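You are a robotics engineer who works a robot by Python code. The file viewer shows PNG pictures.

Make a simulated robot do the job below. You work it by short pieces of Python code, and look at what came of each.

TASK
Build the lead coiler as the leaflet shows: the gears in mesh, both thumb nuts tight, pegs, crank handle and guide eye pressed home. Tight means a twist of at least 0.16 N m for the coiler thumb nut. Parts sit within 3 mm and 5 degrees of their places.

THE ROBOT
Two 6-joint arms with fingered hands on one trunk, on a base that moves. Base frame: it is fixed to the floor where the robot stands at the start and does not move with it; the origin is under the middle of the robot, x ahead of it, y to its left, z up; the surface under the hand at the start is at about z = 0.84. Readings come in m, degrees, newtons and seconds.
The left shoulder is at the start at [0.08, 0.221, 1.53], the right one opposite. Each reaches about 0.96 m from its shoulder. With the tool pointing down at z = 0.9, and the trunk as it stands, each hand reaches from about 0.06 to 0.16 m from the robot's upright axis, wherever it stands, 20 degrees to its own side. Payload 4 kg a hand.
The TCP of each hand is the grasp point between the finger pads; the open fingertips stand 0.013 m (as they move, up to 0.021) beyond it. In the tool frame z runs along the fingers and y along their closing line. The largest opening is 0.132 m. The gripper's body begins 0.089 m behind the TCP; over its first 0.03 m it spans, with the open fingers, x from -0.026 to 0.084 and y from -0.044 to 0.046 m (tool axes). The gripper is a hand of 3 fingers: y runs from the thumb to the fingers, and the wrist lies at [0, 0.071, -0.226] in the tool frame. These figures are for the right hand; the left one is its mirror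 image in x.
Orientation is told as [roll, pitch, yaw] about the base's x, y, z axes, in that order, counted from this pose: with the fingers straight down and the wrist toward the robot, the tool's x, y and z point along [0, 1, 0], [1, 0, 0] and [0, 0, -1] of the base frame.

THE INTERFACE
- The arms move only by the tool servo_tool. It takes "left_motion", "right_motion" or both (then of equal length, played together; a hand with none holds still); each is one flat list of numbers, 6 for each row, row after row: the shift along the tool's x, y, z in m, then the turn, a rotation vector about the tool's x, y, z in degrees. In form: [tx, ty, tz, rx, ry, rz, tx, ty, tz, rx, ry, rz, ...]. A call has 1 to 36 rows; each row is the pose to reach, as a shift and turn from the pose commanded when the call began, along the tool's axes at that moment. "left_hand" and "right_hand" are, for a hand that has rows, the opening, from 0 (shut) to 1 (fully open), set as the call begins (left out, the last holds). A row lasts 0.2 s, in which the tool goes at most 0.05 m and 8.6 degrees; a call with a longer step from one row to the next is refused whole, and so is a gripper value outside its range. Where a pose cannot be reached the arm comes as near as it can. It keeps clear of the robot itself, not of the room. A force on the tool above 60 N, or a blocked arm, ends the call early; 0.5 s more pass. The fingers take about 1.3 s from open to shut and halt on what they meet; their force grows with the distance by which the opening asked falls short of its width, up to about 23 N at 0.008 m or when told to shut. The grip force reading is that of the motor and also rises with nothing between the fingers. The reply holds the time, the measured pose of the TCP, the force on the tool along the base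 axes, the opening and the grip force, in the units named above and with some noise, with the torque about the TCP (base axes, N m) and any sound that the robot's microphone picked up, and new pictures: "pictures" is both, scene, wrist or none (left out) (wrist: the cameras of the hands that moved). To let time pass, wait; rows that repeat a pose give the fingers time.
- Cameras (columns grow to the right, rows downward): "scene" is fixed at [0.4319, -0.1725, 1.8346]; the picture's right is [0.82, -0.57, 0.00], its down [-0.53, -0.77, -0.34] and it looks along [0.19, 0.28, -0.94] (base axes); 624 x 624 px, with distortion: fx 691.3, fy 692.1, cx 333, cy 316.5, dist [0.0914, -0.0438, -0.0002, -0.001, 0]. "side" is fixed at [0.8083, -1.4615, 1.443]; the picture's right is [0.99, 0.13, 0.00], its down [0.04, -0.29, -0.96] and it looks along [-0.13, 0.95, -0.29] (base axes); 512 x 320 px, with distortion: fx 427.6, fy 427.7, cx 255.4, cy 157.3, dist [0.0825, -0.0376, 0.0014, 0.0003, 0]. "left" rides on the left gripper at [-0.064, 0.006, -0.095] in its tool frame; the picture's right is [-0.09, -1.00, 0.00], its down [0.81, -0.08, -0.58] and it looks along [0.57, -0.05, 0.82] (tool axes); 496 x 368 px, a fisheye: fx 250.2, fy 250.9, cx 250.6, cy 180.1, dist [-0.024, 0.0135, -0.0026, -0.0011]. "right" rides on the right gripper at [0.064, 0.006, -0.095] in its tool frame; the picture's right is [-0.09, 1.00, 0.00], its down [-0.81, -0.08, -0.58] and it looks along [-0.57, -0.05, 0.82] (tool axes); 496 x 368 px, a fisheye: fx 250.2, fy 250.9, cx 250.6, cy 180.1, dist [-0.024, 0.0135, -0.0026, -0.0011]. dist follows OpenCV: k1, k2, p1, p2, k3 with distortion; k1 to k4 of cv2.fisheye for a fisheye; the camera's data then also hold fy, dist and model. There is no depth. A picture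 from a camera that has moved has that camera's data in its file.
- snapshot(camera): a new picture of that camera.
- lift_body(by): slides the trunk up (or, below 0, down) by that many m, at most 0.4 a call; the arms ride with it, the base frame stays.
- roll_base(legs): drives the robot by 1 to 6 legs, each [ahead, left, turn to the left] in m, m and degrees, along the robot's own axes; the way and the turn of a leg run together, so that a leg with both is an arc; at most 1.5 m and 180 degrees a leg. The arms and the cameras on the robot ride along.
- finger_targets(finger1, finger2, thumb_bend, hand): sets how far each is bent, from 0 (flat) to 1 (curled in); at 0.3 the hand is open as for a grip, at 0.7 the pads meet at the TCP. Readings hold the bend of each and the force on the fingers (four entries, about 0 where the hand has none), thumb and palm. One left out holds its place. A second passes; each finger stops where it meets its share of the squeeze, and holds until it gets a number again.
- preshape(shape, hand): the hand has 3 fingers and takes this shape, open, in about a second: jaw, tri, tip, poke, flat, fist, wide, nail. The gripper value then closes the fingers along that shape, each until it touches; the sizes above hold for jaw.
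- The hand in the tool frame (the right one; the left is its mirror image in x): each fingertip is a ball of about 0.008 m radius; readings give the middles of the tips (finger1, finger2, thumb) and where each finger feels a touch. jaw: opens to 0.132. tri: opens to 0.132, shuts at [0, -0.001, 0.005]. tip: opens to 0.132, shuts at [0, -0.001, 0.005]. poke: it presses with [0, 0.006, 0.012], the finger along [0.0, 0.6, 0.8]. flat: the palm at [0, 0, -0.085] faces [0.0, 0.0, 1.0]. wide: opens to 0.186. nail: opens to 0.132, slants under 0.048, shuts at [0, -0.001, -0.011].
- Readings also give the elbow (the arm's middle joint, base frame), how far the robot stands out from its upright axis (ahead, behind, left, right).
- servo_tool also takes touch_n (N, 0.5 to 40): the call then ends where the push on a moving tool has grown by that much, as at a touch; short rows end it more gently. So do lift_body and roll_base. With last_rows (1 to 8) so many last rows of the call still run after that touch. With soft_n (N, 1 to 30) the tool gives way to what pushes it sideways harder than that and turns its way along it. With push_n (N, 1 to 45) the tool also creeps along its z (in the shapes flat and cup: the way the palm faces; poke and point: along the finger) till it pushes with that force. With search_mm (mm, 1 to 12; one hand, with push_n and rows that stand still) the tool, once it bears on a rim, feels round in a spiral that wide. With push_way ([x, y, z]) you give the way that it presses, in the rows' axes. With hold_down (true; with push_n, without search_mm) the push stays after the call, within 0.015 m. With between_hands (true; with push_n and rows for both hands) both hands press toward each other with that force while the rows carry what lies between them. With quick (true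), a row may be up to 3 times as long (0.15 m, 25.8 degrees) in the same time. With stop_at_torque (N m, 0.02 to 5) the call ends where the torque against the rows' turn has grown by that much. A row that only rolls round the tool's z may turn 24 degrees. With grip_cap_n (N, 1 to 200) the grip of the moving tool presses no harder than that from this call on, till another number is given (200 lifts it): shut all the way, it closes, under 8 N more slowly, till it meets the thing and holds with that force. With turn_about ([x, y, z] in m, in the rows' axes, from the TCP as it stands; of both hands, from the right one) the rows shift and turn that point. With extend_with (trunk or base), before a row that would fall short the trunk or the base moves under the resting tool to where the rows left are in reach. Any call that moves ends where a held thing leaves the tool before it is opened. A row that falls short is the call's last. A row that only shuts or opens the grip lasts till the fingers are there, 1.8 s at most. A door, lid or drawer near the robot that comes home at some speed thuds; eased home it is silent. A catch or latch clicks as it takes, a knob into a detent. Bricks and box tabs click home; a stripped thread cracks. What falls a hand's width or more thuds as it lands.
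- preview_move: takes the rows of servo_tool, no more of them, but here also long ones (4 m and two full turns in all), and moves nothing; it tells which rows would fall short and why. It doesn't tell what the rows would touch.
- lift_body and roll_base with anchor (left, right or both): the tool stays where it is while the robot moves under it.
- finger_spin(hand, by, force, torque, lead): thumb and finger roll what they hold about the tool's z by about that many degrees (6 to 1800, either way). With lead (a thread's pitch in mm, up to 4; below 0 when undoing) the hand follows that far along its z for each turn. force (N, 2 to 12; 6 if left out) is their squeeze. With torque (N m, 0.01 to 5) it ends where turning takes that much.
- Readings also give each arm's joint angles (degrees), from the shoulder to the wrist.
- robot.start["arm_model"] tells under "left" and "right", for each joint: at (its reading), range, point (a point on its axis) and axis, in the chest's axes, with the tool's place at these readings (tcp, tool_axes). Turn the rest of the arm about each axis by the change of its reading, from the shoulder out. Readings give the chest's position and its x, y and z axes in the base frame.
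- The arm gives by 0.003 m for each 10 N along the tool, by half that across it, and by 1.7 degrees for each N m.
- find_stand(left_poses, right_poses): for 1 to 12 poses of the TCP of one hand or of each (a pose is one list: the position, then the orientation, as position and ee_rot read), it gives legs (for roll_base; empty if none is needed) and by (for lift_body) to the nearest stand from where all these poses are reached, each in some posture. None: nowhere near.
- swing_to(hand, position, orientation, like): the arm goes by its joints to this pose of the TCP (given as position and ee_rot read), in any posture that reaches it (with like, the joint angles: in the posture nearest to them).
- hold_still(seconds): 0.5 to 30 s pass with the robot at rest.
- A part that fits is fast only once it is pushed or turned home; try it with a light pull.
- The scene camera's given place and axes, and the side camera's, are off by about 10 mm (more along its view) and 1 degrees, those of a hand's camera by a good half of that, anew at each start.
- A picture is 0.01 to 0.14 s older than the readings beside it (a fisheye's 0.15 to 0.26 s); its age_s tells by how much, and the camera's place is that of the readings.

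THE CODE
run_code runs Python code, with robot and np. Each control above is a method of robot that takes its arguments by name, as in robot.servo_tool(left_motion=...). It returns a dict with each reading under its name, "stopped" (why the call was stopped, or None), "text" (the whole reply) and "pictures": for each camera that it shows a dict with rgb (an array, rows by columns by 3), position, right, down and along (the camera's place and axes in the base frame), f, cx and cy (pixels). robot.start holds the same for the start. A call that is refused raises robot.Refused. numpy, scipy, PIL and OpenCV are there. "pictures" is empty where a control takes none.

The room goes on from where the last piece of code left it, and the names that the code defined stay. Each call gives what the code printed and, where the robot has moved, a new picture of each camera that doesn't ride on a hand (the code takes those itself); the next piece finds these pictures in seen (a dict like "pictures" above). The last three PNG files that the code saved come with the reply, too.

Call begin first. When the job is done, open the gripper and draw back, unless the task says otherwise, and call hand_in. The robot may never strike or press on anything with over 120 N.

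Request:
begin()

```text
The code runs in /workdir/runs/start0.
clock: 0.0
left_position: [0.7287, 0.2207, 0.9999]
left_ee_rot: [0.1, -28.6, -0.1]
left_force: [-1.1, -0.5, 0.6]
left_wrist_torque: [0.01, -0.03, -0.05]
left_width: 0.1317
left_finger_force: 0.0
left_shape: jaw
left_bend: [0.3, 0.3, 0.3]
left_finger forces: [0.0, 0.0, 0.1, 0.1, 0.0, 0.0]
left_fingertips: [[-0.0118, 0.0742, 0.0056], [0.0112, 0.0738, 0.0047], [0.0004, -0.0754, 0.0039]]
left_joint angles: [0.0, 36.6, 0.0, 56.7, 0.0, -104.6, 0.0]
left_elbow: [0.3363, 0.2197, 1.2526]
right_position: [0.6579, -0.2404, 0.9845]
right_ee_rot: [0.1, 0.1, 0.0]
right_force: [0.6, -0.1, -0.1]
right_wrist_torque: [0.04, 0.0, 0.01]
right_width: 0.132
right_finger_force: 0.1
right_shape: jaw
right_bend: [0.3, 0.3, 0.3]
right_finger forces: [0.0, 0.1, 0.0, 0.1, 0.1, 0.0]
right_fingertips: [[0.0119, 0.0736, 0.005], [-0.0118, 0.0739, 0.0048], [0.0001, -0.0745, 0.003]]
right_joint angles: [1.7, 52.8, 0.0, 23.3, -1.2, -115.9, -1.9]
right_elbow: [0.4032, -0.2331, 1.3326]
trunk travel left (down, up): [-0.782, 0.058]
robot x, y, heading: [0.0034, -0.0004, 0.1]
stands out: [0.807, 0.29, 0.292, 0.295]
chest position: [0.0064, -0.0008, 1.5305]
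chest axes: [[1.0, 0.0, -0.0039], [0.0, 1.0, 0.0], [0.0039, 0.0, 1.0]]
at 0 s; pictures: scene, side
```

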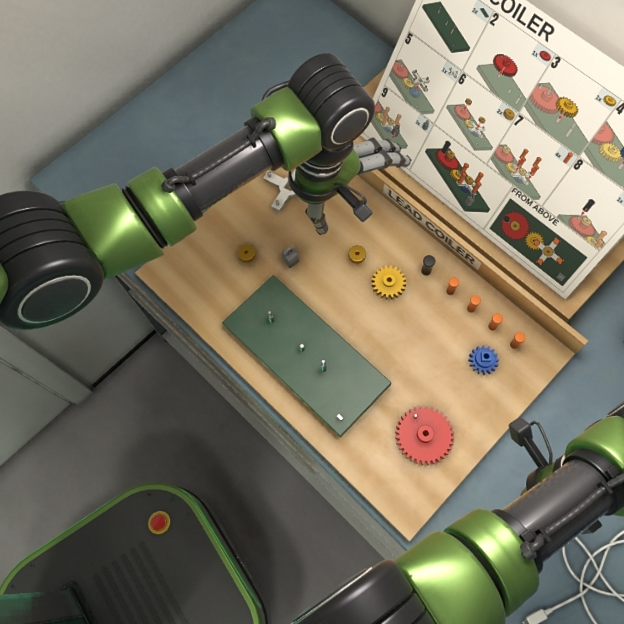

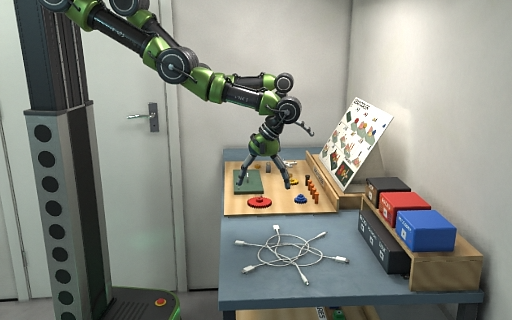

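```python
from PIL import Image
import cv2, json
print(robot.start.keys())
print(robot.start['arm_model'])
for k,v in robot.start['pictures'].items():
    print(k, {a:b for a,b in v.items() if a!='rgb'})
s=robot.start['pictures']['scene']['rgb']
Image.fromarray(s).crop((350,0,624,310)).resize((274*4,310*4),Image.LANCZOS).save('leaf.png')
l=robot.snapshot(camera='left'); r=robot.snapshot(camera='right')
print(l.keys())
Image.fromarray(l['pictures']['left']['rgb']).resize((992,736),Image.LANCZOS).save('l.png')
Image.fromarray(r['pictures']['right']['rgb']).resize((992,736),Image.LANCZOS).save('r.png')
print({a:b for a,b in l['pictures']['left'].items() if a!='rgb'})
```

```text
dict_keys(['stopped', 'text', 'clock', 'left_position', 'left_ee_rot', 'left_force', 'left_wrist_torque', 'left_width', 'left_finger_force', 'left_shape', 'left_bend', 'left_finger forces', 'left_fingertips', 'left_joint angles', 'left_elbow', 'right_position', 'right_ee_rot', 'right_force', 'right_wrist_torque', 'right_width', 'right_finger_force', 'right_shape', 'right_bend', 'right_finger forces', 'right_fingertips', 'right_joint angles', 'right_elbow', 'trunk travel left (down, up)', 'robot x, y, heading', 'stands out', 'chest position', 'chest axes', 'pictures', 'arm_model'])
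{'left': {'at': [0.0, 36.62, 0.0, 56.74, 0.0, -104.56, -0.02], 'range': [[-107.0, 107.0], [-66.0, 124.0], [0.0, 0.0], [2.0, 147.0], [-164.0, 164.0], [-115.0, 115.0], [-172.0, 172.0]], 'point': [[0.0737, 0.2209, 0.104], [0.0741, 0.2209, 0.0004], [0.1415, 0.2209, -0.0896], [0.3293, 0.2209, -0.2769], [0.4409, 0.2209, -0.308], [0.673, 0.2209, -0.2934], [0.6597, 0.2209, -0.3621]], 'axis': [[-0.0039, 0.0, 1.0], [0.0, -1.0, 0.0], [0.0, 0.0, 0.0], [0.0, -1.0, 0.0], [-0.998, -0.0001, -0.0625], [0.0001, -1.0, 0.0], [0.1904, 0.0, 0.9817]], 'slides': [False, False, False, False, False, False, False], 'tcp': [0.7207, 0.2209, -0.525], 'tool_axes': [[0.0002, 1.0, -0.0001], [0.8744, -0.0002, 0.4851], [0.4851, -0.0002, -0.8744]]}, 'right': {'at': [1.74, 52.76, 0.0, 23.29, -1.24, -115.9, -1.87], 'range': [[-107.0, 107.0], [-66.0, 124.0], [0.0, 0.0], [2.0, 147.0], [-164.0, 164.0], [-115.0, 115.0], [-172.0, 172.0]], 'point': [[0.0737, -0.2208, 0.1041], [0.0741, -0.2208, 0.0004], [0.1639, -0.2235, -0.0673], [0.3962, -0.2305, -0.1951], [0.4934, -0.2335, -0.2579], [0.7193, -0.2403, -0.3131], [0.6746, -0.2403, -0.367]], 'axis': [[0.0039, 0.0, -1.0], [-0.0304, -0.9995, -0.0001], [0.0, 0.0, 0.0], [-0.0304, -0.9995, -0.0001], [0.971, -0.0295, -0.2374], [-0.0252, -0.9995, 0.0209], [-0.6381, 0.0, -0.77]], 'slides': [False, False, False, False, False, False, False], 'tcp': [0.6499, -0.2404, -0.5391], 'tool_axes': [[0.0002, 1.0, -0.0001], [1.0, -0.0002, 0.0061], [0.0061, -0.0001, -1.0]]}}
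scene {'position': array([ 0.4319, -0.1725,  1.8346]), 'right': array([ 0.8232, -0.5677,  0.    ]), 'down': array([-0.5333, -0.7733, -0.343 ]), 'along': array([ 0.1947,  0.2824, -0.9393]), 'f': 691.3, 'cx': 333.0, 'cy': 316.5, 'fy': 692.1, 'dist': array([ 0.0914, -0.0438, -0.0002, -0.001 ,  0.    ]), 'model': 'radial', 'age_s': 0.025}
right {'position': array([ 0.6621, -0.1774,  1.0793]), 'right': array([ 0.9957, -0.0928, -0.001 ]), 'down': array([-0.0753, -0.8142,  0.5757]), 'along': array([-0.0542, -0.573 , -0.8177]), 'f': 250.2, 'cx': 250.6, 'cy': 180.1, 'fy': 250.9, 'dist': array([-0.024 ,  0.0135, -0.0026, -0.0011]), 'model': 'fisheye', 'age_s': 0.2}
left {'position': array([0.6879, 0.1565, 1.0851]), 'right': array([-0.8744, -0.0926, -0.4763]), 'down': array([-0.3414,  0.8149,  0.4684]), 'along': array([ 0.3448,  0.5722, -0.7442]), 'f': 250.2, 'cx': 250.6, 'cy': 180.1, 'fy': 250.9, 'dist': array([-0.024 ,  0.0135, -0.0026, -0.0011]), 'model': 'fisheye', 'age_s': 0.185}
side {'position': array([ 0.8083, -1.4615,  1.443 ]), 'right': array([0.9913, 0.1317, 0.    ]), 'down': array([ 0.0379, -0.2856, -0.9576]), 'along': array([-0.1261,  0.9493, -0.2881]), 'f': 427.6, 'cx': 255.4, 'cy': 157.3, 'fy': 427.7, 'dist': array([ 0.0825, -0.0376,  0.0014,  0.0003,  0.    ]), 'model': 'radial', 'age_s': 0.052}
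dict_keys(['stopped', 'text', 'taken', 'pictures'])
{'position': array([0.6879, 0.1565, 1.0851]), 'right': array([-0.8744, -0.0926, -0.4763]), 'down': array([-0.3414,  0.8149,  0.4684]), 'along': array([ 0.3448,  0.5722, -0.7442]), 'f': 250.2, 'cx': 250.6, 'cy': 180.1, 'fy': 250.9, 'dist': array([-0.024 ,  0.0135, -0.0026, -0.0011]), 'model': 'fisheye', 'age_s': 0.185}
at 0 s; pictures: leaf.png, l.png, r.png
```

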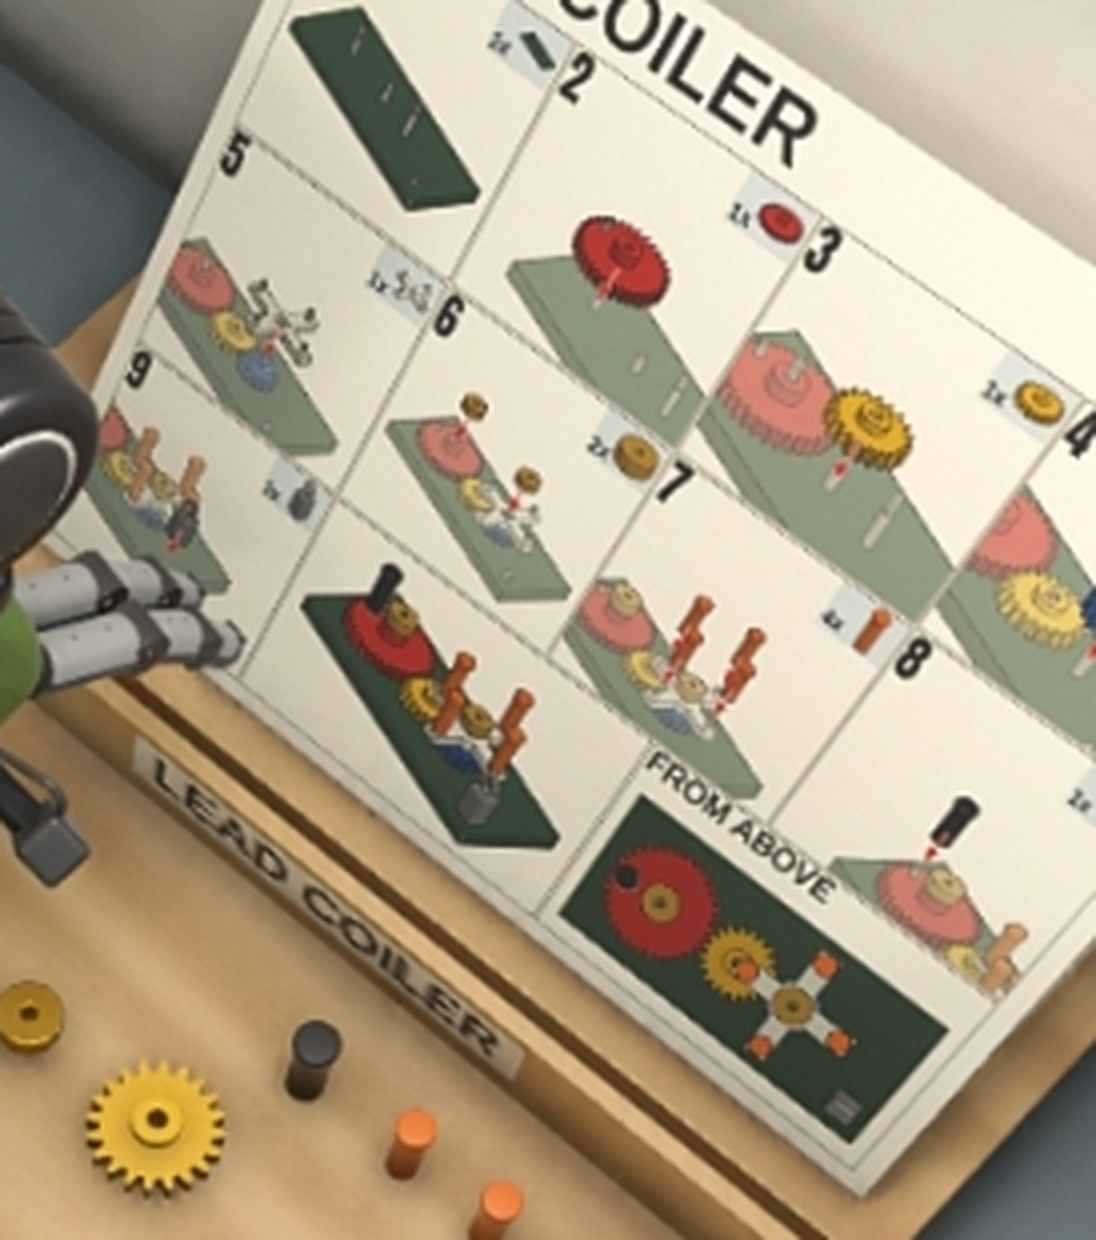

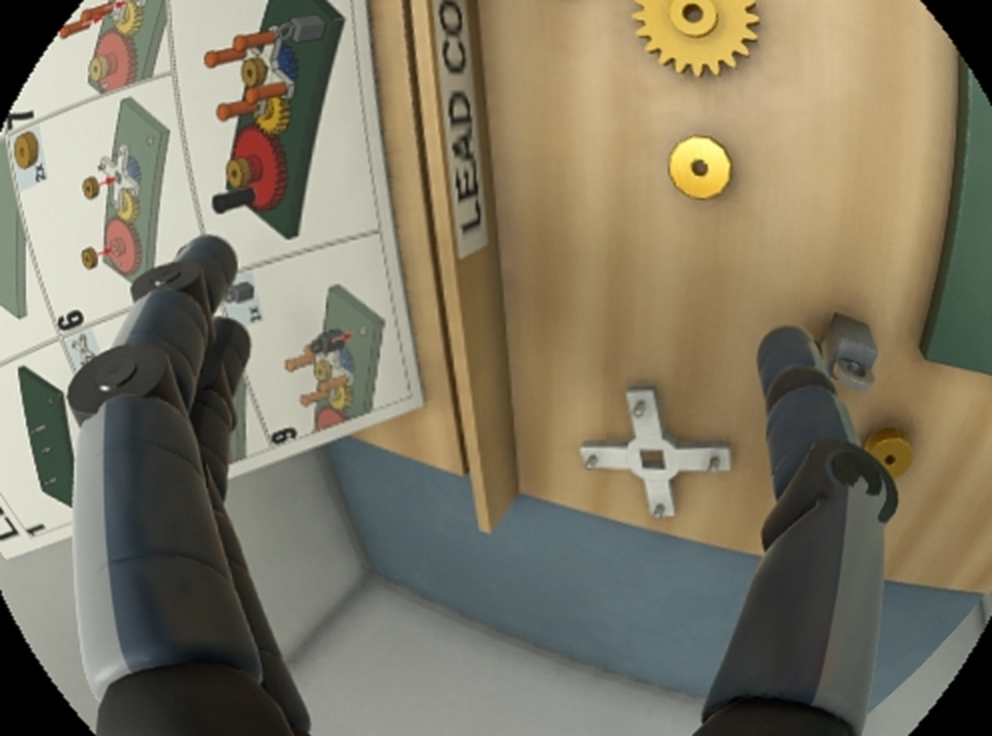

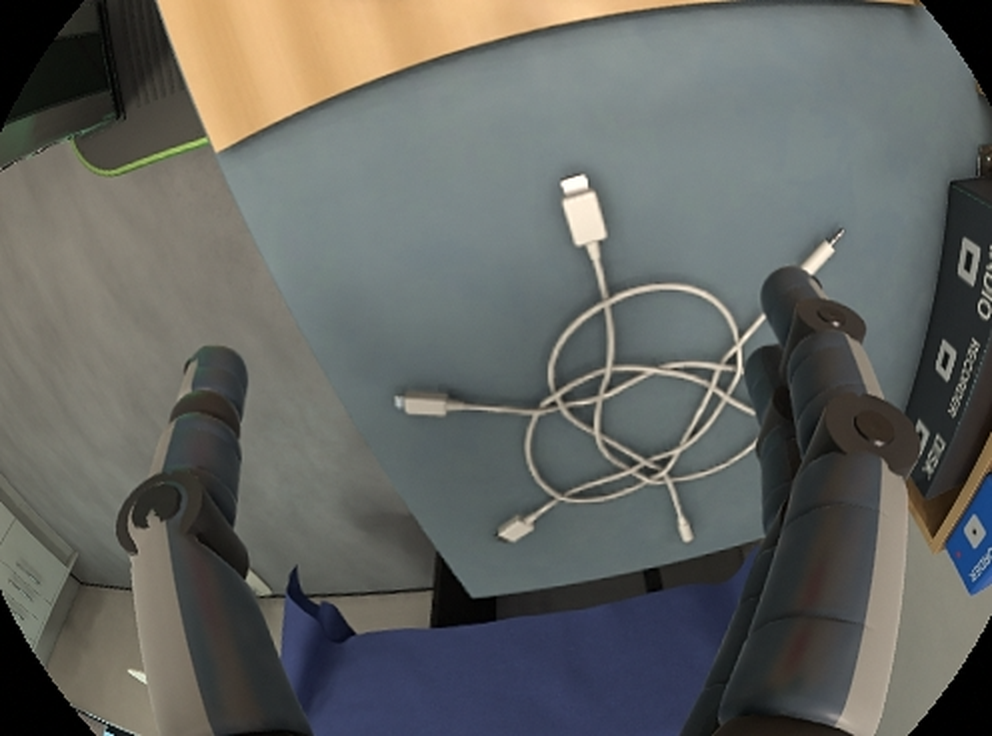

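```python
from scipy.spatial.transform import Rotation as Rot
from scipy.optimize import least_squares
np.set_printoptions(precision=4,suppress=True,linewidth=160)
R0=np.array([[0,1,0],[1,0,0],[0,0,-1.]]).T
def e2R(e): return Rot.from_euler('xyz',e,degrees=True).as_matrix()@R0
def R2e(R): return Rot.from_matrix(R@R0.T).as_euler('xyz',degrees=True)
def camK(c): return np.array([[c['f'],0,c['cx']],[0,c['fy'],c['cy']],[0,0,1.]])
def camR(c):
    M=np.array([c['right'],c['down'],c['along']]).T
    u,s,vt=np.linalg.svd(M); return u@vt
def ray(c,uv):
    p=np.array(uv,float).reshape(-1,1,2)
    if c['model']=='fisheye': n=cv2.fisheye.undistortPoints(p,camK(c),np.array(c['dist']))
    else: n=cv2.undistortPoints(p,camK(c),np.array(c['dist']))
    n=n.reshape(-1,2); d=np.c_[n,np.ones(len(n))]@camR(c).T
    return d/np.linalg.norm(d,axis=1,keepdims=True)
def onz(c,uv,z):
    d=ray(c,uv); p=np.array(c['position']); t=(z-p[2])/d[:,2]
    o=p+d*t[:,None]
    return o[0] if np.ndim(uv)==1 else o
def proj(c,P):
    P=np.array(P,float); one=P.ndim==1
    q=(P.reshape(-1,3)-np.array(c['position']))@camR(c)
    if c['model']=='fisheye':
        r=np.hypot(q[:,0],q[:,1]); th=np.arctan2(r,q[:,2]); k=c['dist']
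        td=th*(1+k[0]*th**2+k[1]*th**4+k[2]*th**6+k[3]*th**8)
        s=td/np.maximum(r,1e-12); uv=np.c_[c['f']*s*q[:,0]+c['cx'],c['fy']*s*q[:,1]+c['cy']]
    else:
        uv=cv2.projectPoints(q,np.zeros(3),np.zeros(3),camK(c),np.array(c['dist']))[0].reshape(-1,2)
    return uv[0] if one else uv
def tri(obs):
    A=np.zeros((3,3));b=np.zeros(3)
    for c,uv in obs:
        d=ray(c,uv)[0]; M=np.eye(3)-np.outer(d,d); A+=M; b+=M@np.array(c['position'])
    P=np.linalg.solve(A,b)
    return P,[np.round(proj(c,P)-np.array(uv),1) for c,uv in obs]
S0=robot.start['pictures']['scene']; SD0=robot.start['pictures']['side']
pts=dict(nutA=(246,252),eye=(291,257),nutB=(357,254),yel=(389,281),handle=(428,268),p1=(452,290),p2=(473,307),p3=(494,326),p4=(516,344),blue=(484,359),red=(425,434),ax1=(270,320),ax2=(301,350),ax3=(323,371),sock=(340,417),c1=(274,276),c2=(223,322),c3=(341,435),c4=(390,382),cross=(283,186),b1=(137,271),b2=(411,540),b3=(578,352))
for k,v in pts.items(): print(k,onz(S0,v,0.85))
L0=robot.start['pictures']['left']
print(tri([(S0,(357,254)),(L0,(350,84))]))
print(tri([(S0,(246,252)),(L0,(444.5,229.5))]))
print(tri([(S0,(425,433)),(SD0,(259,198))]))
Image.fromarray(S0['rgb']).crop((200,150,560,480)).resize((1440,1320),Image.LANCZOS).save('a.png')
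Image.fromarray(SD0['rgb']).crop((200,90,420,230)).resize((1320,840),Image.LANCZOS).save('b.png')
```

```text
nutA [0.5848 0.2892 0.85  ]
eye [0.6381 0.2422 0.85  ]
nutB [0.7261 0.1879 0.85  ]
yel [0.7403 0.1224 0.85  ]
handle [0.8029 0.1056 0.85  ]
p1 [0.8108 0.0554 0.85  ]
p2 [0.8198 0.0154 0.85  ]
p3 [ 0.8265 -0.0263  0.85  ]
p4 [ 0.8353 -0.0667  0.85  ]
blue [ 0.7817 -0.0581  0.85  ]
red [ 0.6429 -0.0972  0.85  ]
ax1 [0.5544 0.1729 0.85  ]
ax2 [0.5667 0.1069 0.85  ]
ax3 [0.5754 0.0616 0.85  ]
sock [ 0.5571 -0.0087  0.85  ]
c1 [0.5987 0.2302 0.85  ]
c2 [0.4945 0.2104 0.85  ]
c3 [ 0.5436 -0.0307  0.85  ]
c4 [ 0.6468 -0.0078  0.85  ]
cross [0.697  0.3547 0.85  ]
b1 [0.4297 0.3563 0.85  ]
b2 [ 0.541  -0.1992  0.85  ]
b3 [ 0.9017 -0.1274  0.85  ]
(array([0.7114, 0.1825, 0.8805]), [array([-5.2, -1. ]), array([-5.3, -8.7])])
(array([0.5789, 0.2722, 0.8934]), [array([-0.8, -1.9]), array([ 1.7, -2.9])])
(array([ 0.6382, -0.0982,  0.8827]), [array([ 0.7, -0.8]), array([-0.4,  0.1])])
at 0 s; pictures: a.png, b.png
```

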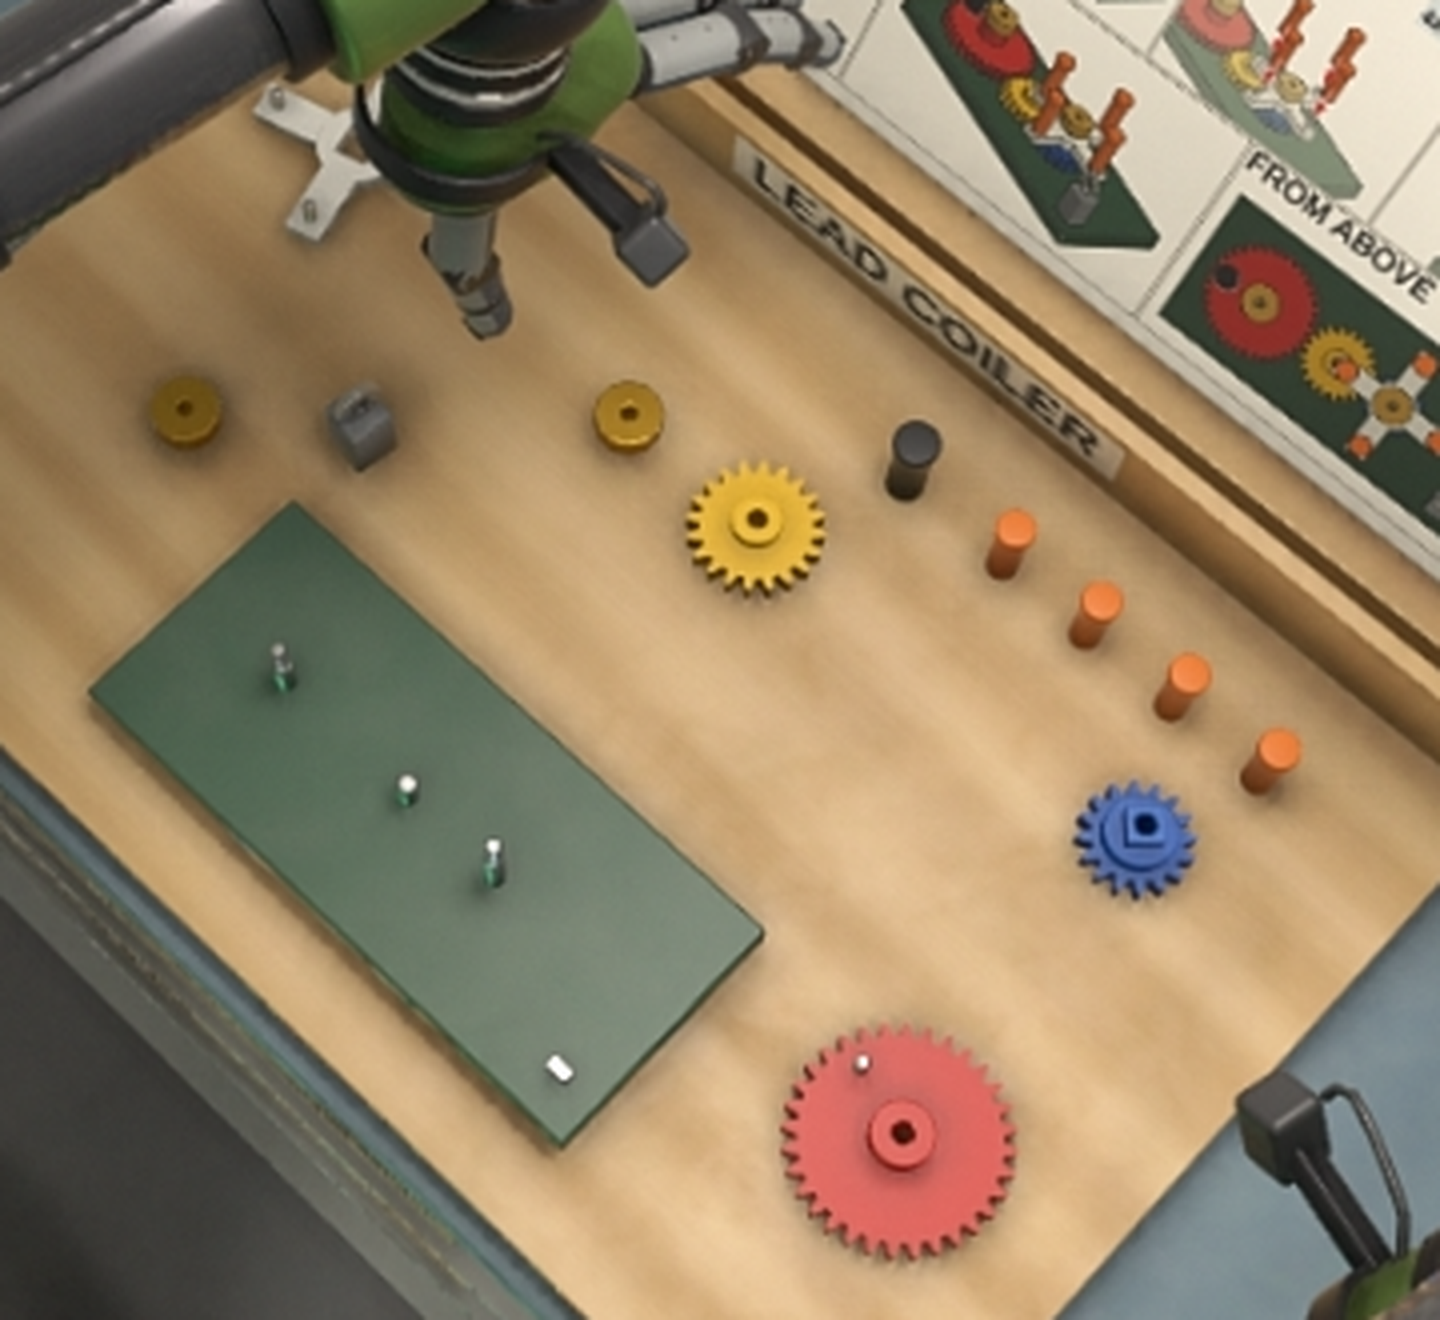

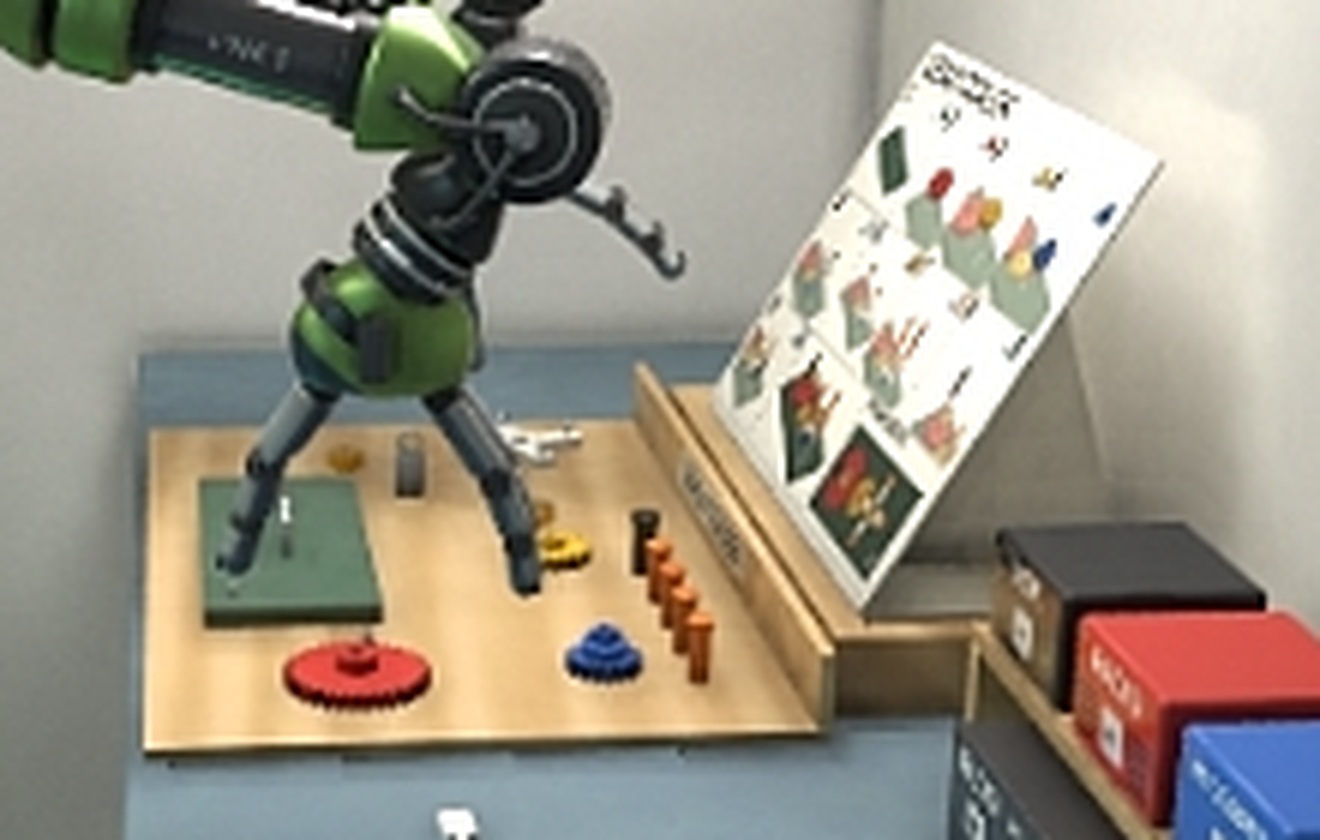

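```python
AM=robot.start['arm_model']
JI=[0,1,3,4,5,6]
def fk(h,q,chest=None,cax=None,pts=False):
    m=AM[h]; R=np.eye(3); t=np.zeros(3); P=[]
    for i in JI:
        a=np.array(m['axis'][i]); a=a/np.linalg.norm(a); p=np.array(m['point'][i])
        P.append(R@p+t)
        Ri=Rot.from_rotvec(a*np.radians(q[i]-m['at'][i])).as_matrix()
        t=R@(p-Ri@p)+t; R=R@Ri
    p=R@np.array(m['tcp'])+t; Rt=R@np.array(m['tool_axes']).T
    if chest is not None:
        C=np.eye(3) if cax is None else np.array(cax).T
        p=C@p+chest; Rt=C@Rt; P=[C@x+chest for x in P]
    return (p,Rt,P) if pts else (p,Rt)
def ik(h,p,R,chest,q0,cax=None):
    rg=np.array(AM[h]['range'])[JI]
    def f(x):
        q=np.zeros(7); q[JI]=x
        pp,RR=fk(h,q,chest,cax)
        return np.r_[(pp-p)*1000,np.degrees(Rot.from_matrix(RR@R.T).as_rotvec())*5]
    x0=np.clip(np.array(q0)[JI],rg[:,0]+.1,rg[:,1]-.1)
    s=least_squares(f,x0,bounds=(rg[:,0],rg[:,1]),max_nfev=40)
    q=np.zeros(7); q[JI]=s.x
    return q,np.linalg.norm(s.fun)
st=robot.start
print(fk('right',st['right_joint angles'],np.array(st['chest position']),st['chest axes']))
ch=np.array(st['chest position'])
for h in ['right','left']:
  for dz in [0,-0.15,-0.3]:
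    print(h,dz)
    for yaw in range(-180,180,30):
        out=[]
        for P in [(0.57,0.1,0.89),(0.8,0.0,0.88)]:
            best=None
            for q0 in [[0,40,0,50,0,-60,0],[0,40,0,50,0,-30,150],[0,40,0,50,0,-30,-150]]:
                q,e=ik(h,np.array(P),e2R([0,0,yaw]),ch+[0,0,dz],q0)
                if best is None or e<best[1]-0.5: best=(q,e)
            out.append(str(np.round(best[0][JI]).astype(int))+' %.0f'%best[1])
        print(yaw,out)
```

```text
(array([ 0.6547, -0.2406,  0.9893]), array([[-0.0007,  1.    ,  0.0031],
       [ 1.    ,  0.0007,  0.0009],
       [ 0.0009,  0.0031, -1.    ]]))
right 0
-180 ['[ -38   26   55  -30  -51 -129] 0', '[-19  51  12 148  21  44] 76']
-150 ['[ -34   23   59   -6  -42 -172] 6', '[-16  51  12  26 -19 145] 76']
-120 ['[-30  25  56  26 -48 138] 0', '[-14  51  12  48 -35 100] 88']
-90 ['[-27  31  46  40 -63 103] 0', '[-13  52  12  47 -53  76] 108']
-60 ['[-26  44  22  42 -74  72] 0', '[-13  53  12  39 -69  56] 131']
-30 ['[-28  50  12  33 -85  48] 21', '[-14  54  12  26 -80  36] 150']
0 ['[-30  51  12  19 -94  26] 37', '[-16  55  12  10 -87  13] 161']
30 ['[-33  51  12   2 -98   3] 44', '[-18  55  12  -8 -88 -10] 162']
60 ['[-36  51  12 -15 -96 -21] 39', '[-20  54  12 -24 -82 -33] 152']
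90 ['[-39  50  12 -30 -87 -43] 25', '[-21  53  12 -38 -70 -53] 134']
120 ['[-40  49  12 -41 -74 -64] 3', '[-22  52  12 -46 -55 -73] 111']
150 ['[-40  33  43 -41 -66 -96] 0', '[-21  51  12 -49 -38 -96] 90']
right -0.15
-180 ['[ -38   24   82  -24  -74 -143] 0', '[ -19   62   12  -20  -36 -149] 15']
-150 ['[ -35   22   85   -6  -68 -172] 15', '[-16  62  12  16 -35 156] 14']
-120 ['[-30  23  83  20 -72 150] 0', '[-13  62  12  38 -48 114] 28']
-90 ['[-27  28  76  35 -85 120] 0', '[-12  63  12  43 -65  87] 52']
-60 ['[ -26   34   66   41 -100   94] 0', '[-12  64  12  38 -81  64] 78']
-30 ['[ -28   41   53   37 -114   67] 0', '[-14  64  12  27 -94  41] 99']
0 ['[ -30   57   21   21 -115   33] 16', '[ -16   65   12   11 -102   15] 112']
30 ['[ -33   67    2    2 -110    3] 8', '[ -18   65   12   -8 -102  -12] 113']
60 ['[ -36   67    2  -16 -107  -23] 13', '[-20  64  12 -25 -96 -38] 102']
90 ['[ -39   44   48  -34 -115  -60] 7', '[-22  64  12 -36 -83 -61] 81']
120 ['[ -40   36   63  -40 -104  -88] 0', '[-22  63  12 -42 -68 -83] 55']
150 ['[ -40   29   74  -37  -88 -114] 0', '[ -21   62   12  -39  -50 -109] 31']
right -0.3
-180 ['[ -38   33   95  -23  -94 -151] 0', '[ -19   59   42  -13  -64 -159] 0']
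-150 ['[ -35   31   98   -5  -89 -172] 24', '[-16  59  43  10 -63 164] 0']
-120 ['[-30  32  96  19 -92 157] 0', '[-13  66  28  30 -68 128] 0']
-90 ['[ -27   35   90   36 -102  132] 0', '[-12  74  12  40 -77  96] 19']
-60 ['[ -26   40   80   45 -115  109] 2', '[-12  75  12  38 -93  72] 47']
-30 ['[ -28   73   13   36 -115   65] 69', '[ -13   75   12   28 -107   47] 71']
0 ['[ -31   77    2   21 -115   35] 60', '[ -16   76   11   12 -115   18] 84']
30 ['[ -33   76    2    2 -115    4] 75', '[ -18   76   11   -9 -115  -13] 85']
60 ['[ -35   77    2  -17 -115  -29] 64', '[ -21   75   12  -26 -109  -43] 73']
90 ['[ -39   78    2  -32 -113  -56] 62', '[-22  75  12 -37 -96 -69] 51']
120 ['[ -40   41   77  -46 -115 -103] 20', '[-22  74  12 -40 -80 -92] 23']
150 ['[ -40   36   88  -38 -105 -127] 0', '[ -21   69   23  -33  -68 -123] 0']
left 0
-180 ['[ -16    9   79  -13  -50 -159] 0', '[-19  51  12 148  21  44] 76']
-150 ['[ -20   12   75  -33  -63 -121] 0', '[-21  51  12 -49 -38 -96] 90']
-120 ['[-22  18  66 -40 -81 -93] 0', '[-22  52  12 -46 -55 -74] 111']
-90 ['[-21  25  56 -37 -96 -68] 0', '[-21  53  12 -38 -70 -54] 133']
-60 ['[ -19   32   44  -26 -107  -42] 0', '[-20  54  12 -24 -82 -33] 152']
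-30 ['[ -16   37   35  -10 -111  -15] 0', '[-18  55  12  -8 -88 -10] 162']
0 ['[ -12   37   34    8 -111   12] 0', '[-16  55  12  10 -87  13] 161']
30 ['[  -9   33   43   25 -107   39] 0', '[-14  54  12  26 -81  36] 150']
60 ['[ -6  26  55  36 -97  66] 0', '[-13  53  12  39 -69  56] 130']
90 ['[ -6  18  66  40 -82  91] 0', '[-13  52  12  47 -53  76] 108']
120 ['[ -7  12  74  35 -64 118] 0', '[-14  51  12  48 -35 100] 87']
150 ['[-11   9  79  16 -50 155] 0', '[-16  51  12  26 -19 145] 75']
left -0.15
-180 ['[ -16   10  102  -11  -74 -165] 0', '[ -19   62   12  -20  -36 -149] 15']
-150 ['[ -20   13   98  -30  -84 -134] 0', '[ -21   62   12  -39  -50 -110] 30']
-120 ['[ -22   18   91  -40 -100 -109] 0', '[-22  63  12 -42 -68 -84] 55']
-90 ['[ -21   23   83  -42 -115  -85] 7', '[-22  64  12 -36 -83 -61] 81']
-60 ['[ -17   31   64  -31 -115  -55] 77', '[-20  64  12 -25 -96 -38] 101']
-30 ['[ -16   64    2  -10 -114  -14] 68', '[ -18   65   12   -8 -102  -12] 113']
0 ['[ -12   64    2    8 -114   12] 67', '[ -16   65   12   11 -102   15] 112']
30 ['[  -9   54   22   26 -115   43] 80', '[-14  64  12  27 -94  41] 99']
60 ['[  -7   24   82   41 -115   83] 13', '[-12  64  12  38 -81  64] 77']
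90 ['[  -6   19   91   41 -101  107] 0', '[-12  63  12  42 -65  87] 51']
120 ['[ -7  14  98  31 -85 132] 0', '[-13  62  12  38 -48 114] 28']
150 ['[-11  10 102  12 -74 162] 0', '[-16  62  12  16 -35 156] 14']
left -0.3
-180 ['[ -16   21  115  -10  -97 -169] 0', '[ -19   59   42  -13  -64 -159] 0']
-150 ['[ -20   23  111  -30 -104 -146] 0', '[ -21   68   24  -33  -68 -123] 0']
-120 ['[ -22   27  104  -45 -115 -124] 6', '[-22  74  12 -40 -80 -93] 23']
-90 ['[ -20   27   97  -49 -115 -101] 83', '[-22  75  12 -37 -96 -69] 50']
-60 ['[ -16   25   91  -41 -115  -73] 165', '[ -20   75   12  -26 -109  -43] 73']
-30 ['[ -15   73    2  -11 -115  -19] 139', '[ -18   76   11   -9 -115  -14] 85']
0 ['[ -13   73    2   10 -115   17] 140', '[ -16   76   11   11 -115   18] 84']
30 ['[ -10   75    2   27 -115   47] 126', '[ -13   75   12   28 -107   47] 70']
60 ['[  -8   26   97   49 -115   99] 90', '[-12  75  12  38 -94  72] 47']
90 ['[  -6   27  103   46 -115  123] 11', '[-12  74  12  40 -78  96] 19']
120 ['[  -7   24  110   32 -105  144] 0', '[-13  66  29  30 -68 128] 0']
150 ['[-11  21 115  12 -97 167] 0', '[-16  59  43  10 -63 164] 0']
at 0 s; pictures: none, as the robot has not moved
```

```python
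for z in (0.2,0.3,0.35):
    print(z,onz(S0,[(140,487),(185,490),(235,555),(262,620),(159,522)],z))
print(onz(S0,[(30,180),(130,290),(270,440),(400,565)],0.84))
def bestik(h,P,R,chest):
    best=None
    for q0 in [[0,40,0,50,0,-60,0],[0,30,0,70,20,-60,130],[0,30,0,70,-20,-60,-130]]:
        q,e=ik(h,np.array(P),R,chest,q0)
        if best is None or e<best[1]-0.5: best=(q,e)
    return best
for d in [(0.1,-0.1,0),(0.1,-0.1,-0.08),(0.1,-0.1,-0.15)]:
    print(d)
    for P in [(0.55,0.17,0.89),(0.55,0.17,0.98),(0.55,-0.01,0.89),(0.83,-0.07,0.89),(0.69,0.33,0.87)]:
        print(P,[yaw for yaw in range(-180,180,20) if bestik('left',P,e2R([0,0,yaw]),ch+d)[1]<1])
```

```text
0.2 [[ 0.1728  0.2281  0.2   ]
 [ 0.2529  0.1636  0.2   ]
 [ 0.2738 -0.0201  0.2   ]
 [ 0.2538 -0.1636  0.2   ]
 [ 0.1709  0.1367  0.2   ]]
0.3 [[ 0.1887  0.2036  0.3   ]
 [ 0.2638  0.1431  0.3   ]
 [ 0.2834 -0.0295  0.3   ]
 [ 0.2647 -0.1641  0.3   ]
 [ 0.1868  0.1177  0.3   ]]
0.35 [[ 0.1966  0.1913  0.35  ]
 [ 0.2693  0.1328  0.35  ]
 [ 0.2883 -0.0341  0.35  ]
 [ 0.2702 -0.1644  0.35  ]
 [ 0.1948  0.1083  0.35  ]]
[[ 0.3681  0.5978  0.84  ]
 [ 0.4053  0.3397  0.84  ]
 [ 0.4569  0.0228  0.84  ]
 [ 0.511  -0.2163  0.84  ]]
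(0.1, -0.1, 0)
(0.55, 0.17, 0.89) [-180, -160, -140, -120, -100, -80, -60, 80, 100, 120, 140, 160]
(0.55, 0.17, 0.98) [-180, -160, -140, -120, -100, -80, 100, 120, 140, 160]
(0.55, -0.01, 0.89) [-180, -160, -140, -120, -100, -80, 40, 60, 80, 100, 120, 140]
(0.83, -0.07, 0.89) []
(0.69, 0.33, 0.87) [-180, -140, -120, -100, -80, -60, 100, 120, 140, 160]
(0.1, -0.1, -0.08)
(0.55, 0.17, 0.89) [-180, -160, -140, -120, -100, -80, 100, 120, 140, 160]
(0.55, 0.17, 0.98) [-180, -160, -140, -120, -100, 120, 140, 160]
(0.55, -0.01, 0.89) [-180, -160, -140, -120, -100, 60, 80, 100, 120, 140]
(0.83, -0.07, 0.89) [-180, -160, 120, 140]
(0.69, 0.33, 0.87) [-180, -140, -120, -100, -80, -60, -40, -20, 0, 20, 40, 60, 80, 100, 120, 140, 160]
(0.1, -0.1, -0.15)
(0.55, 0.17, 0.89) [-180, -160, -140, -120, -100, 100, 120, 140, 160]
(0.55, 0.17, 0.98) [-160, -140, -120, 120, 140, 160]
(0.55, -0.01, 0.89) [-180, -160, -140, -120, 80, 100, 120, 140]
(0.83, -0.07, 0.89) [-180, -160, -140, -120, 100, 120, 140]
(0.69, 0.33, 0.87) [-180, -140, -120, -100, -80, -60, 100, 120, 140, 160]
at 0 s; pictures: none, as the robot has not moved
```

```python
ST=dict(robot.start)
def upd(r):
    global ST
    for k,v in r.items():
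        if k!='pictures': ST[k]=v
    return r
def pose(h): return np.array(ST[h+'_position']), e2R(ST[h+'_ee_rot'])
def brief(r,h):
    print(h,'t=%.1f'%r['clock'],'p',np.array(r[h+'_position']),'e',r[h+'_ee_rot'],'F',r[h+'_force'],'T',r[h+'_wrist_torque'],'w',r[h+'_width'],'g',r[h+'_finger_force'],'stop:',r['stopped'])
def rows_to(p0,Ra,p1,Rb,step=0.03,astep=6,hold=0):
    dp=Ra.T@(np.array(p1)-p0); rv=np.degrees(Rot.from_matrix(Ra.T@Rb).as_rotvec())
    n=int(max(1,np.ceil(np.linalg.norm(dp)/step),np.ceil(np.linalg.norm(rv)/astep)))
    n=min(n,36-hold)
    rows=[np.r_[dp,rv]*(i+1)/n for i in range(n)]
    rows+= [rows[-1]]*hold
    return [float(x) for x in np.concatenate(rows)]
def servo(h,rows,hand=None,**kw):
    a={h+'_motion':rows}
    if hand is not None: a[h+'_hand']=float(hand)
    return upd(robot.servo_tool(**a,**kw))
def moveto(h,p,e=None,step=0.03,astep=6,hand=None,hold=0,quiet=False,**kw):
    p0,Ra=pose(h); Rb=Ra if e is None else (e if np.ndim(e)==2 else e2R(e))
    r=servo(h,rows_to(p0,Ra,p,Rb,step,astep,hold),hand,**kw)
    if not quiet or r['stopped']: brief(r,h)
    return r
def prev(h,p,e):
    p0,Ra=pose(h); Rb=e if np.ndim(e)==2 else e2R(e)
    r=robot.preview_move(**{h+'_motion':rows_to(p0,Ra,p,Rb)}); print(r['text'])
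prev('left',(0.58,0.25,1.06),[0,-28,0])
prev('right',(0.55,-0.3,1.06),[0,-25,0])
```

```text
left hand would fall short: row 3, 4, 5, 6 (row 3: joint 5 at its end (1 is at the shoulder); short by 0.017 m and 0.0 degrees; no clear posture reaches the last pose from here; it does with the base -0.141 m ahead and 0.141 to the left; it does with the tool turned by [0.0, -15.0, 0.0] degrees about the base axes; with extend_with the robot looks for a place from which the rows are in reach)
left fingertips at the last pose, as now bent (base frame): [[0.646, 0.238, 1.09], [0.646, 0.262, 1.09], [0.514, 0.25, 1.021]]
right hand would fall short: row 1, 2, 3, 4, 5 (row 1: joint 5 at its end (1 is at the shoulder); short by 0.029 m and 5.0 degrees; no clear posture reaches the last pose from here; it does with the base -0.141 m ahead and 0.141 to the left; it does with the tool turned by [19.0, -21.0, 9.0] degrees about the base axes; with extend_with the robot looks for a place from which the rows are in reach)
right fingertips at the last pose, as now bent (base frame): [[0.615, -0.288, 1.09], [0.615, -0.312, 1.09], [0.48, -0.3, 1.027]]
at 0 s; pictures: scene, side
```

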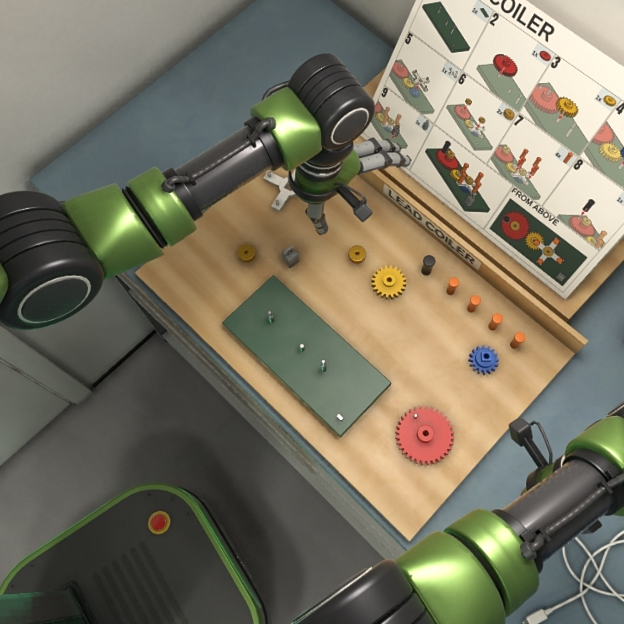

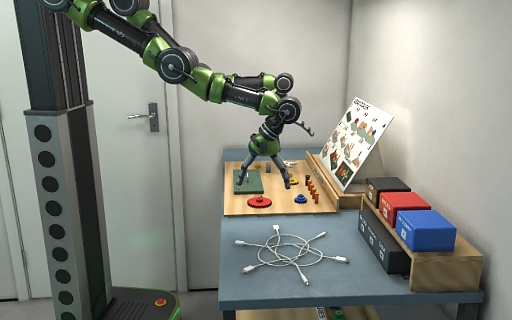

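```python
def chest(): return np.array(ST['chest position']),ST['chest axes']
def ikn(h,p,e,q0=None):
    c,ca=chest(); R=e if np.ndim(e)==2 else e2R(e)
    return ik(h,np.array(p),R,c,ST[h+'_joint angles'] if q0 is None else q0,ca)
def jpath(h,q1,n=12):
    c,ca=chest(); q0=np.array(ST[h+'_joint angles'])
    return [fk(h,q0+(q1-q0)*i/n,c,ca) for i in range(n+1)]
for h,p,e,q0 in [('left',(0.55,0.25,1.08),[0,0,120],[0,10,0,70,30,-70,120]),('right',(0.52,-0.25,1.08),[0,0,-120],[0,10,0,70,-30,-70,120])]:
    for q00 in (q0,[0,10,0,70,-30,-70,-120]):
        q,err=ikn(h,p,e,q00); print(h,q,err)
        for pp,RR in jpath(h,q,6): print('  ',pp,R2e(RR).round(0),pp+RR@[0,0.08,0.01],pp+RR@[0,-0.08,0.01])
```

```text
left [  11.8457   13.6278    0.      104.9871   38.48   -101.0222  121.8038] 2.7807904970526164e-13
   [0.7245 0.2201 1.0022] [ -0. -29.   0.] [0.7995 0.2201 1.0318] [0.6592 0.2201 0.955 ]
   [0.7192 0.2475 1.0144] [ -4. -32.  24.] [0.7866 0.2763 1.048 ] [0.6619 0.2216 0.9639]
   [0.6999 0.2699 1.0258] [-10. -30.  48.] [0.7512 0.3233 1.0577] [0.658  0.2215 0.9769]
   [0.6698 0.2829 1.036 ] [-14. -25.  69.] [0.699  0.3538 1.0609] [0.6479 0.218  0.9935]
   [0.6326 0.2839 1.0466] [-13. -17.  88.] [0.6373 0.3632 1.0604] [0.6326 0.2101 1.0142]
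   [0.5918 0.2725 1.0603] [ -9.  -8. 105.] [0.5727 0.3508 1.0615] [0.6131 0.1976 1.0394]
   [0.55 0.25 1.08] [ -0.   0. 120.] [0.51   0.3193 1.07  ] [0.59   0.1807 1.07  ]
left [ -27.1385  -17.1235    0.      119.1655  -27.9015  -47.056  -172.    ] 291.93729247109667
   [0.7245 0.2201 1.0022] [ -0. -29.   0.] [0.7995 0.2201 1.0318] [0.6592 0.2201 0.955 ]
   [0.7072 0.1452 0.9852] [  5. -37. -36.] [0.764  0.1051 1.026 ] [0.6612 0.1796 0.9286]
   [0.6571 0.0868 0.9722] [ 18. -37. -77.] [0.6755 0.0193 1.0122] [0.6471 0.1446 0.9168]
   [0.5909 0.0585 0.9598] [  25.  -25. -114.] [ 0.5638 -0.0132  0.9847] [0.6226 0.1199 0.9183]
   [0.5298 0.0631 0.9542] [  20.   -7. -144.] [0.4669 0.0127 0.9547] [0.595  0.1066 0.935 ]
   [0.4893 0.0909 0.9685] [   4.    9. -172.] [0.4126 0.0797 0.9461] [0.5692 0.1009 0.9712]
   [0.4708 0.1237 1.0157] [-21.  17. 157.] [0.4043 0.1556 0.9831] [0.5452 0.0964 1.0305]
right [  12.5206    9.4733    0.      110.6077   38.9074 -102.5282  122.2678] 4.999138517044144e-13
   [ 0.6547 -0.2406  0.9893] [ 0. -0.  0.] [ 0.7347 -0.2405  0.9796] [ 0.5747 -0.2406  0.9791]
   [ 0.6728 -0.2646  0.9848] [ -4. -10. -20.] [ 0.7485 -0.2924  0.9882] [ 0.5998 -0.2393  0.9618]
   [ 0.6706 -0.2847  0.9907] [ -3. -16. -41.] [ 0.7305 -0.3371  1.0036] [ 0.6142 -0.2368  0.9586]
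   [ 0.65   -0.2958  1.0035] [  0. -19. -63.] [ 0.6859 -0.3662  1.0195] [ 0.6171 -0.2311  0.9685]
   [ 0.6152 -0.2944  1.0218] [  4. -16. -84.] [ 0.6236 -0.3737  1.0338] [ 0.6087 -0.2203  0.9905]
   [ 0.5707 -0.2789  1.0465] [   4.   -9. -103.] [ 0.5527 -0.3574  1.0488] [ 0.5895 -0.2036  1.0244]
   [ 0.52 -0.25  1.08] [   0.   -0. -120.] [ 0.48   -0.3193  1.07  ] [ 0.56   -0.1807  1.07  ]
right [ -30.9811  -24.3246    0.      125.4507  -28.7975  -47.1144 -172.    ] 282.12881223773434
   [ 0.6547 -0.2406  0.9893] [ 0. -0.  0.] [ 0.7347 -0.2405  0.9796] [ 0.5747 -0.2406  0.9791]
   [ 0.66   -0.1614  0.9376] [  7. -16.  30.] [ 0.7281 -0.1202  0.95  ] [ 0.5953 -0.1978  0.9061]
   [ 0.6223 -0.097   0.9099] [  2. -27.  67.] [ 0.6518 -0.027   0.9369] [ 0.5956 -0.1585  0.8651]
   [ 0.5576 -0.0639  0.8981] [ -8. -25. 107.] [0.536  0.0096 0.923 ] [ 0.5794 -0.1287  0.8553]
   [ 0.4921 -0.0666  0.9042] [-11. -12. 143.] [ 0.4287 -0.0172  0.911 ] [ 0.5545 -0.1105  0.8781]
   [ 0.4465 -0.0941  0.9404] [ -1.   5. 175.] [ 0.3679 -0.0871  0.9238] [ 0.5267 -0.1011  0.9371]
   [ 0.4233 -0.1269  1.0218] [  22.   16. -153.] [ 0.3588 -0.1637  0.9905] [ 0.496  -0.0947  1.0354]
at 0 s; pictures: none, as the robot has not moved
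```

```python
def jmove(h,q1,n=None,**kw):
    q0=np.array(ST[h+'_joint angles'])
    P=jpath(h,q1,40)
    L=sum(np.linalg.norm(P[i+1][0]-P[i][0]) for i in range(40)); A=sum(Rot.from_matrix(P[i+1][1]@P[i][1].T).magnitude() for i in range(40))*57.3
    n=int(min(36,max(2,np.ceil(L/0.025),np.ceil(A/5.5))))
    P=jpath(h,q1,n); p0,Ra=P[0]
    rows=np.concatenate([np.r_[Ra.T@(p-p0),np.degrees(Rot.from_matrix(Ra.T@R).as_rotvec())] for p,R in P[1:]])
    r=servo(h,[float(x) for x in rows],**kw); brief(r,h); print(r[h+'_joint angles']); return r
q,err=ikn('left',(0.55,0.25,1.08),[0,0,120],[0,10,0,70,30,-70,120]); r=jmove('left',q)
q,err=ikn('right',(0.52,-0.25,1.08),[0,0,-120],[0,10,0,70,-30,-70,120]); r=jmove('right',q)
print(r['text'])
```

```text
left t=6.0 p [0.5518 0.251  1.0789] e [0.2, -0.1, 120.0] F [-0.5, 0.0, -0.2] T [0.03, -0.01, 0.01] w 0.1317 g 0.1 stop: None
[11.9, 13.6, 0.0, 105.2, 38.5, -101.2, 121.9]
right t=12.0 p [ 0.5215 -0.2505  1.0805] e [0.1, 0.0, -119.9] F [0.9, -0.2, -0.1] T [-0.02, -0.03, 0.04] w 0.132 g 0.0 stop: None
[12.7, 9.5, 0.0, 111.0, 39.0, -102.9, 122.2]
clock: 12.0
left_position: [0.5516, 0.2509, 1.0791]
left_ee_rot: [0.2, -0.1, 120.0]
left_force: [-0.5, -0.2, -0.3]
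left_wrist_torque: [-0.01, 0.02, 0.06]
left_width: 0.1317
left_finger_force: 0.0
left_shape: jaw
left_bend: [0.3, 0.3, 0.3]
left_finger forces: [0.0, 0.1, 0.0, 0.0, 0.0, 0.1]
left_fingertips: [[-0.0118, 0.0742, 0.0056], [0.0112, 0.0738, 0.0047], [0.0004, -0.0754, 0.0039]]
left_joint angles: [11.9, 13.8, 0.0, 105.0, 38.5, -101.2, 121.9]
left_elbow: [0.205, 0.2481, 1.1735]
right_position: [0.5215, -0.2505, 1.0805]
right_ee_rot: [0.1, 0.0, -119.9]
right_force: [0.9, -0.2, -0.1]
right_wrist_torque: [-0.02, -0.03, 0.04]
right_width: 0.132
right_finger_force: 0.0
right_shape: jaw
right_bend: [0.3, 0.3, 0.3]
right_finger forces: [0.1, 0.0, 0.0, 0.0, 0.1, 0.0]
right_fingertips: [[0.0119, 0.0736, 0.005], [-0.0118, 0.0739, 0.0048], [0.0001, -0.0745, 0.003]]
right_joint angles: [12.7, 9.5, 0.0, 111.0, 39.0, -102.9, 122.2]
right_elbow: [0.1791, -0.2435, 1.1656]
right joints allow a turn about the tool's z of: [50.0, -20.0]
trunk travel left (down, up): [-0.782, 0.058]
robot x, y, heading: [0.0034, -0.0004, 0.1]
stands out: [0.632, 0.29, 0.369, 0.369]
chest position: [0.0048, -0.0005, 1.5292]
chest axes: [[1.0, 0.0, -0.0024], [0.0, 1.0, 0.0], [0.0024, 0.0, 1.0]]
at 12 s; pictures: scene, side
```

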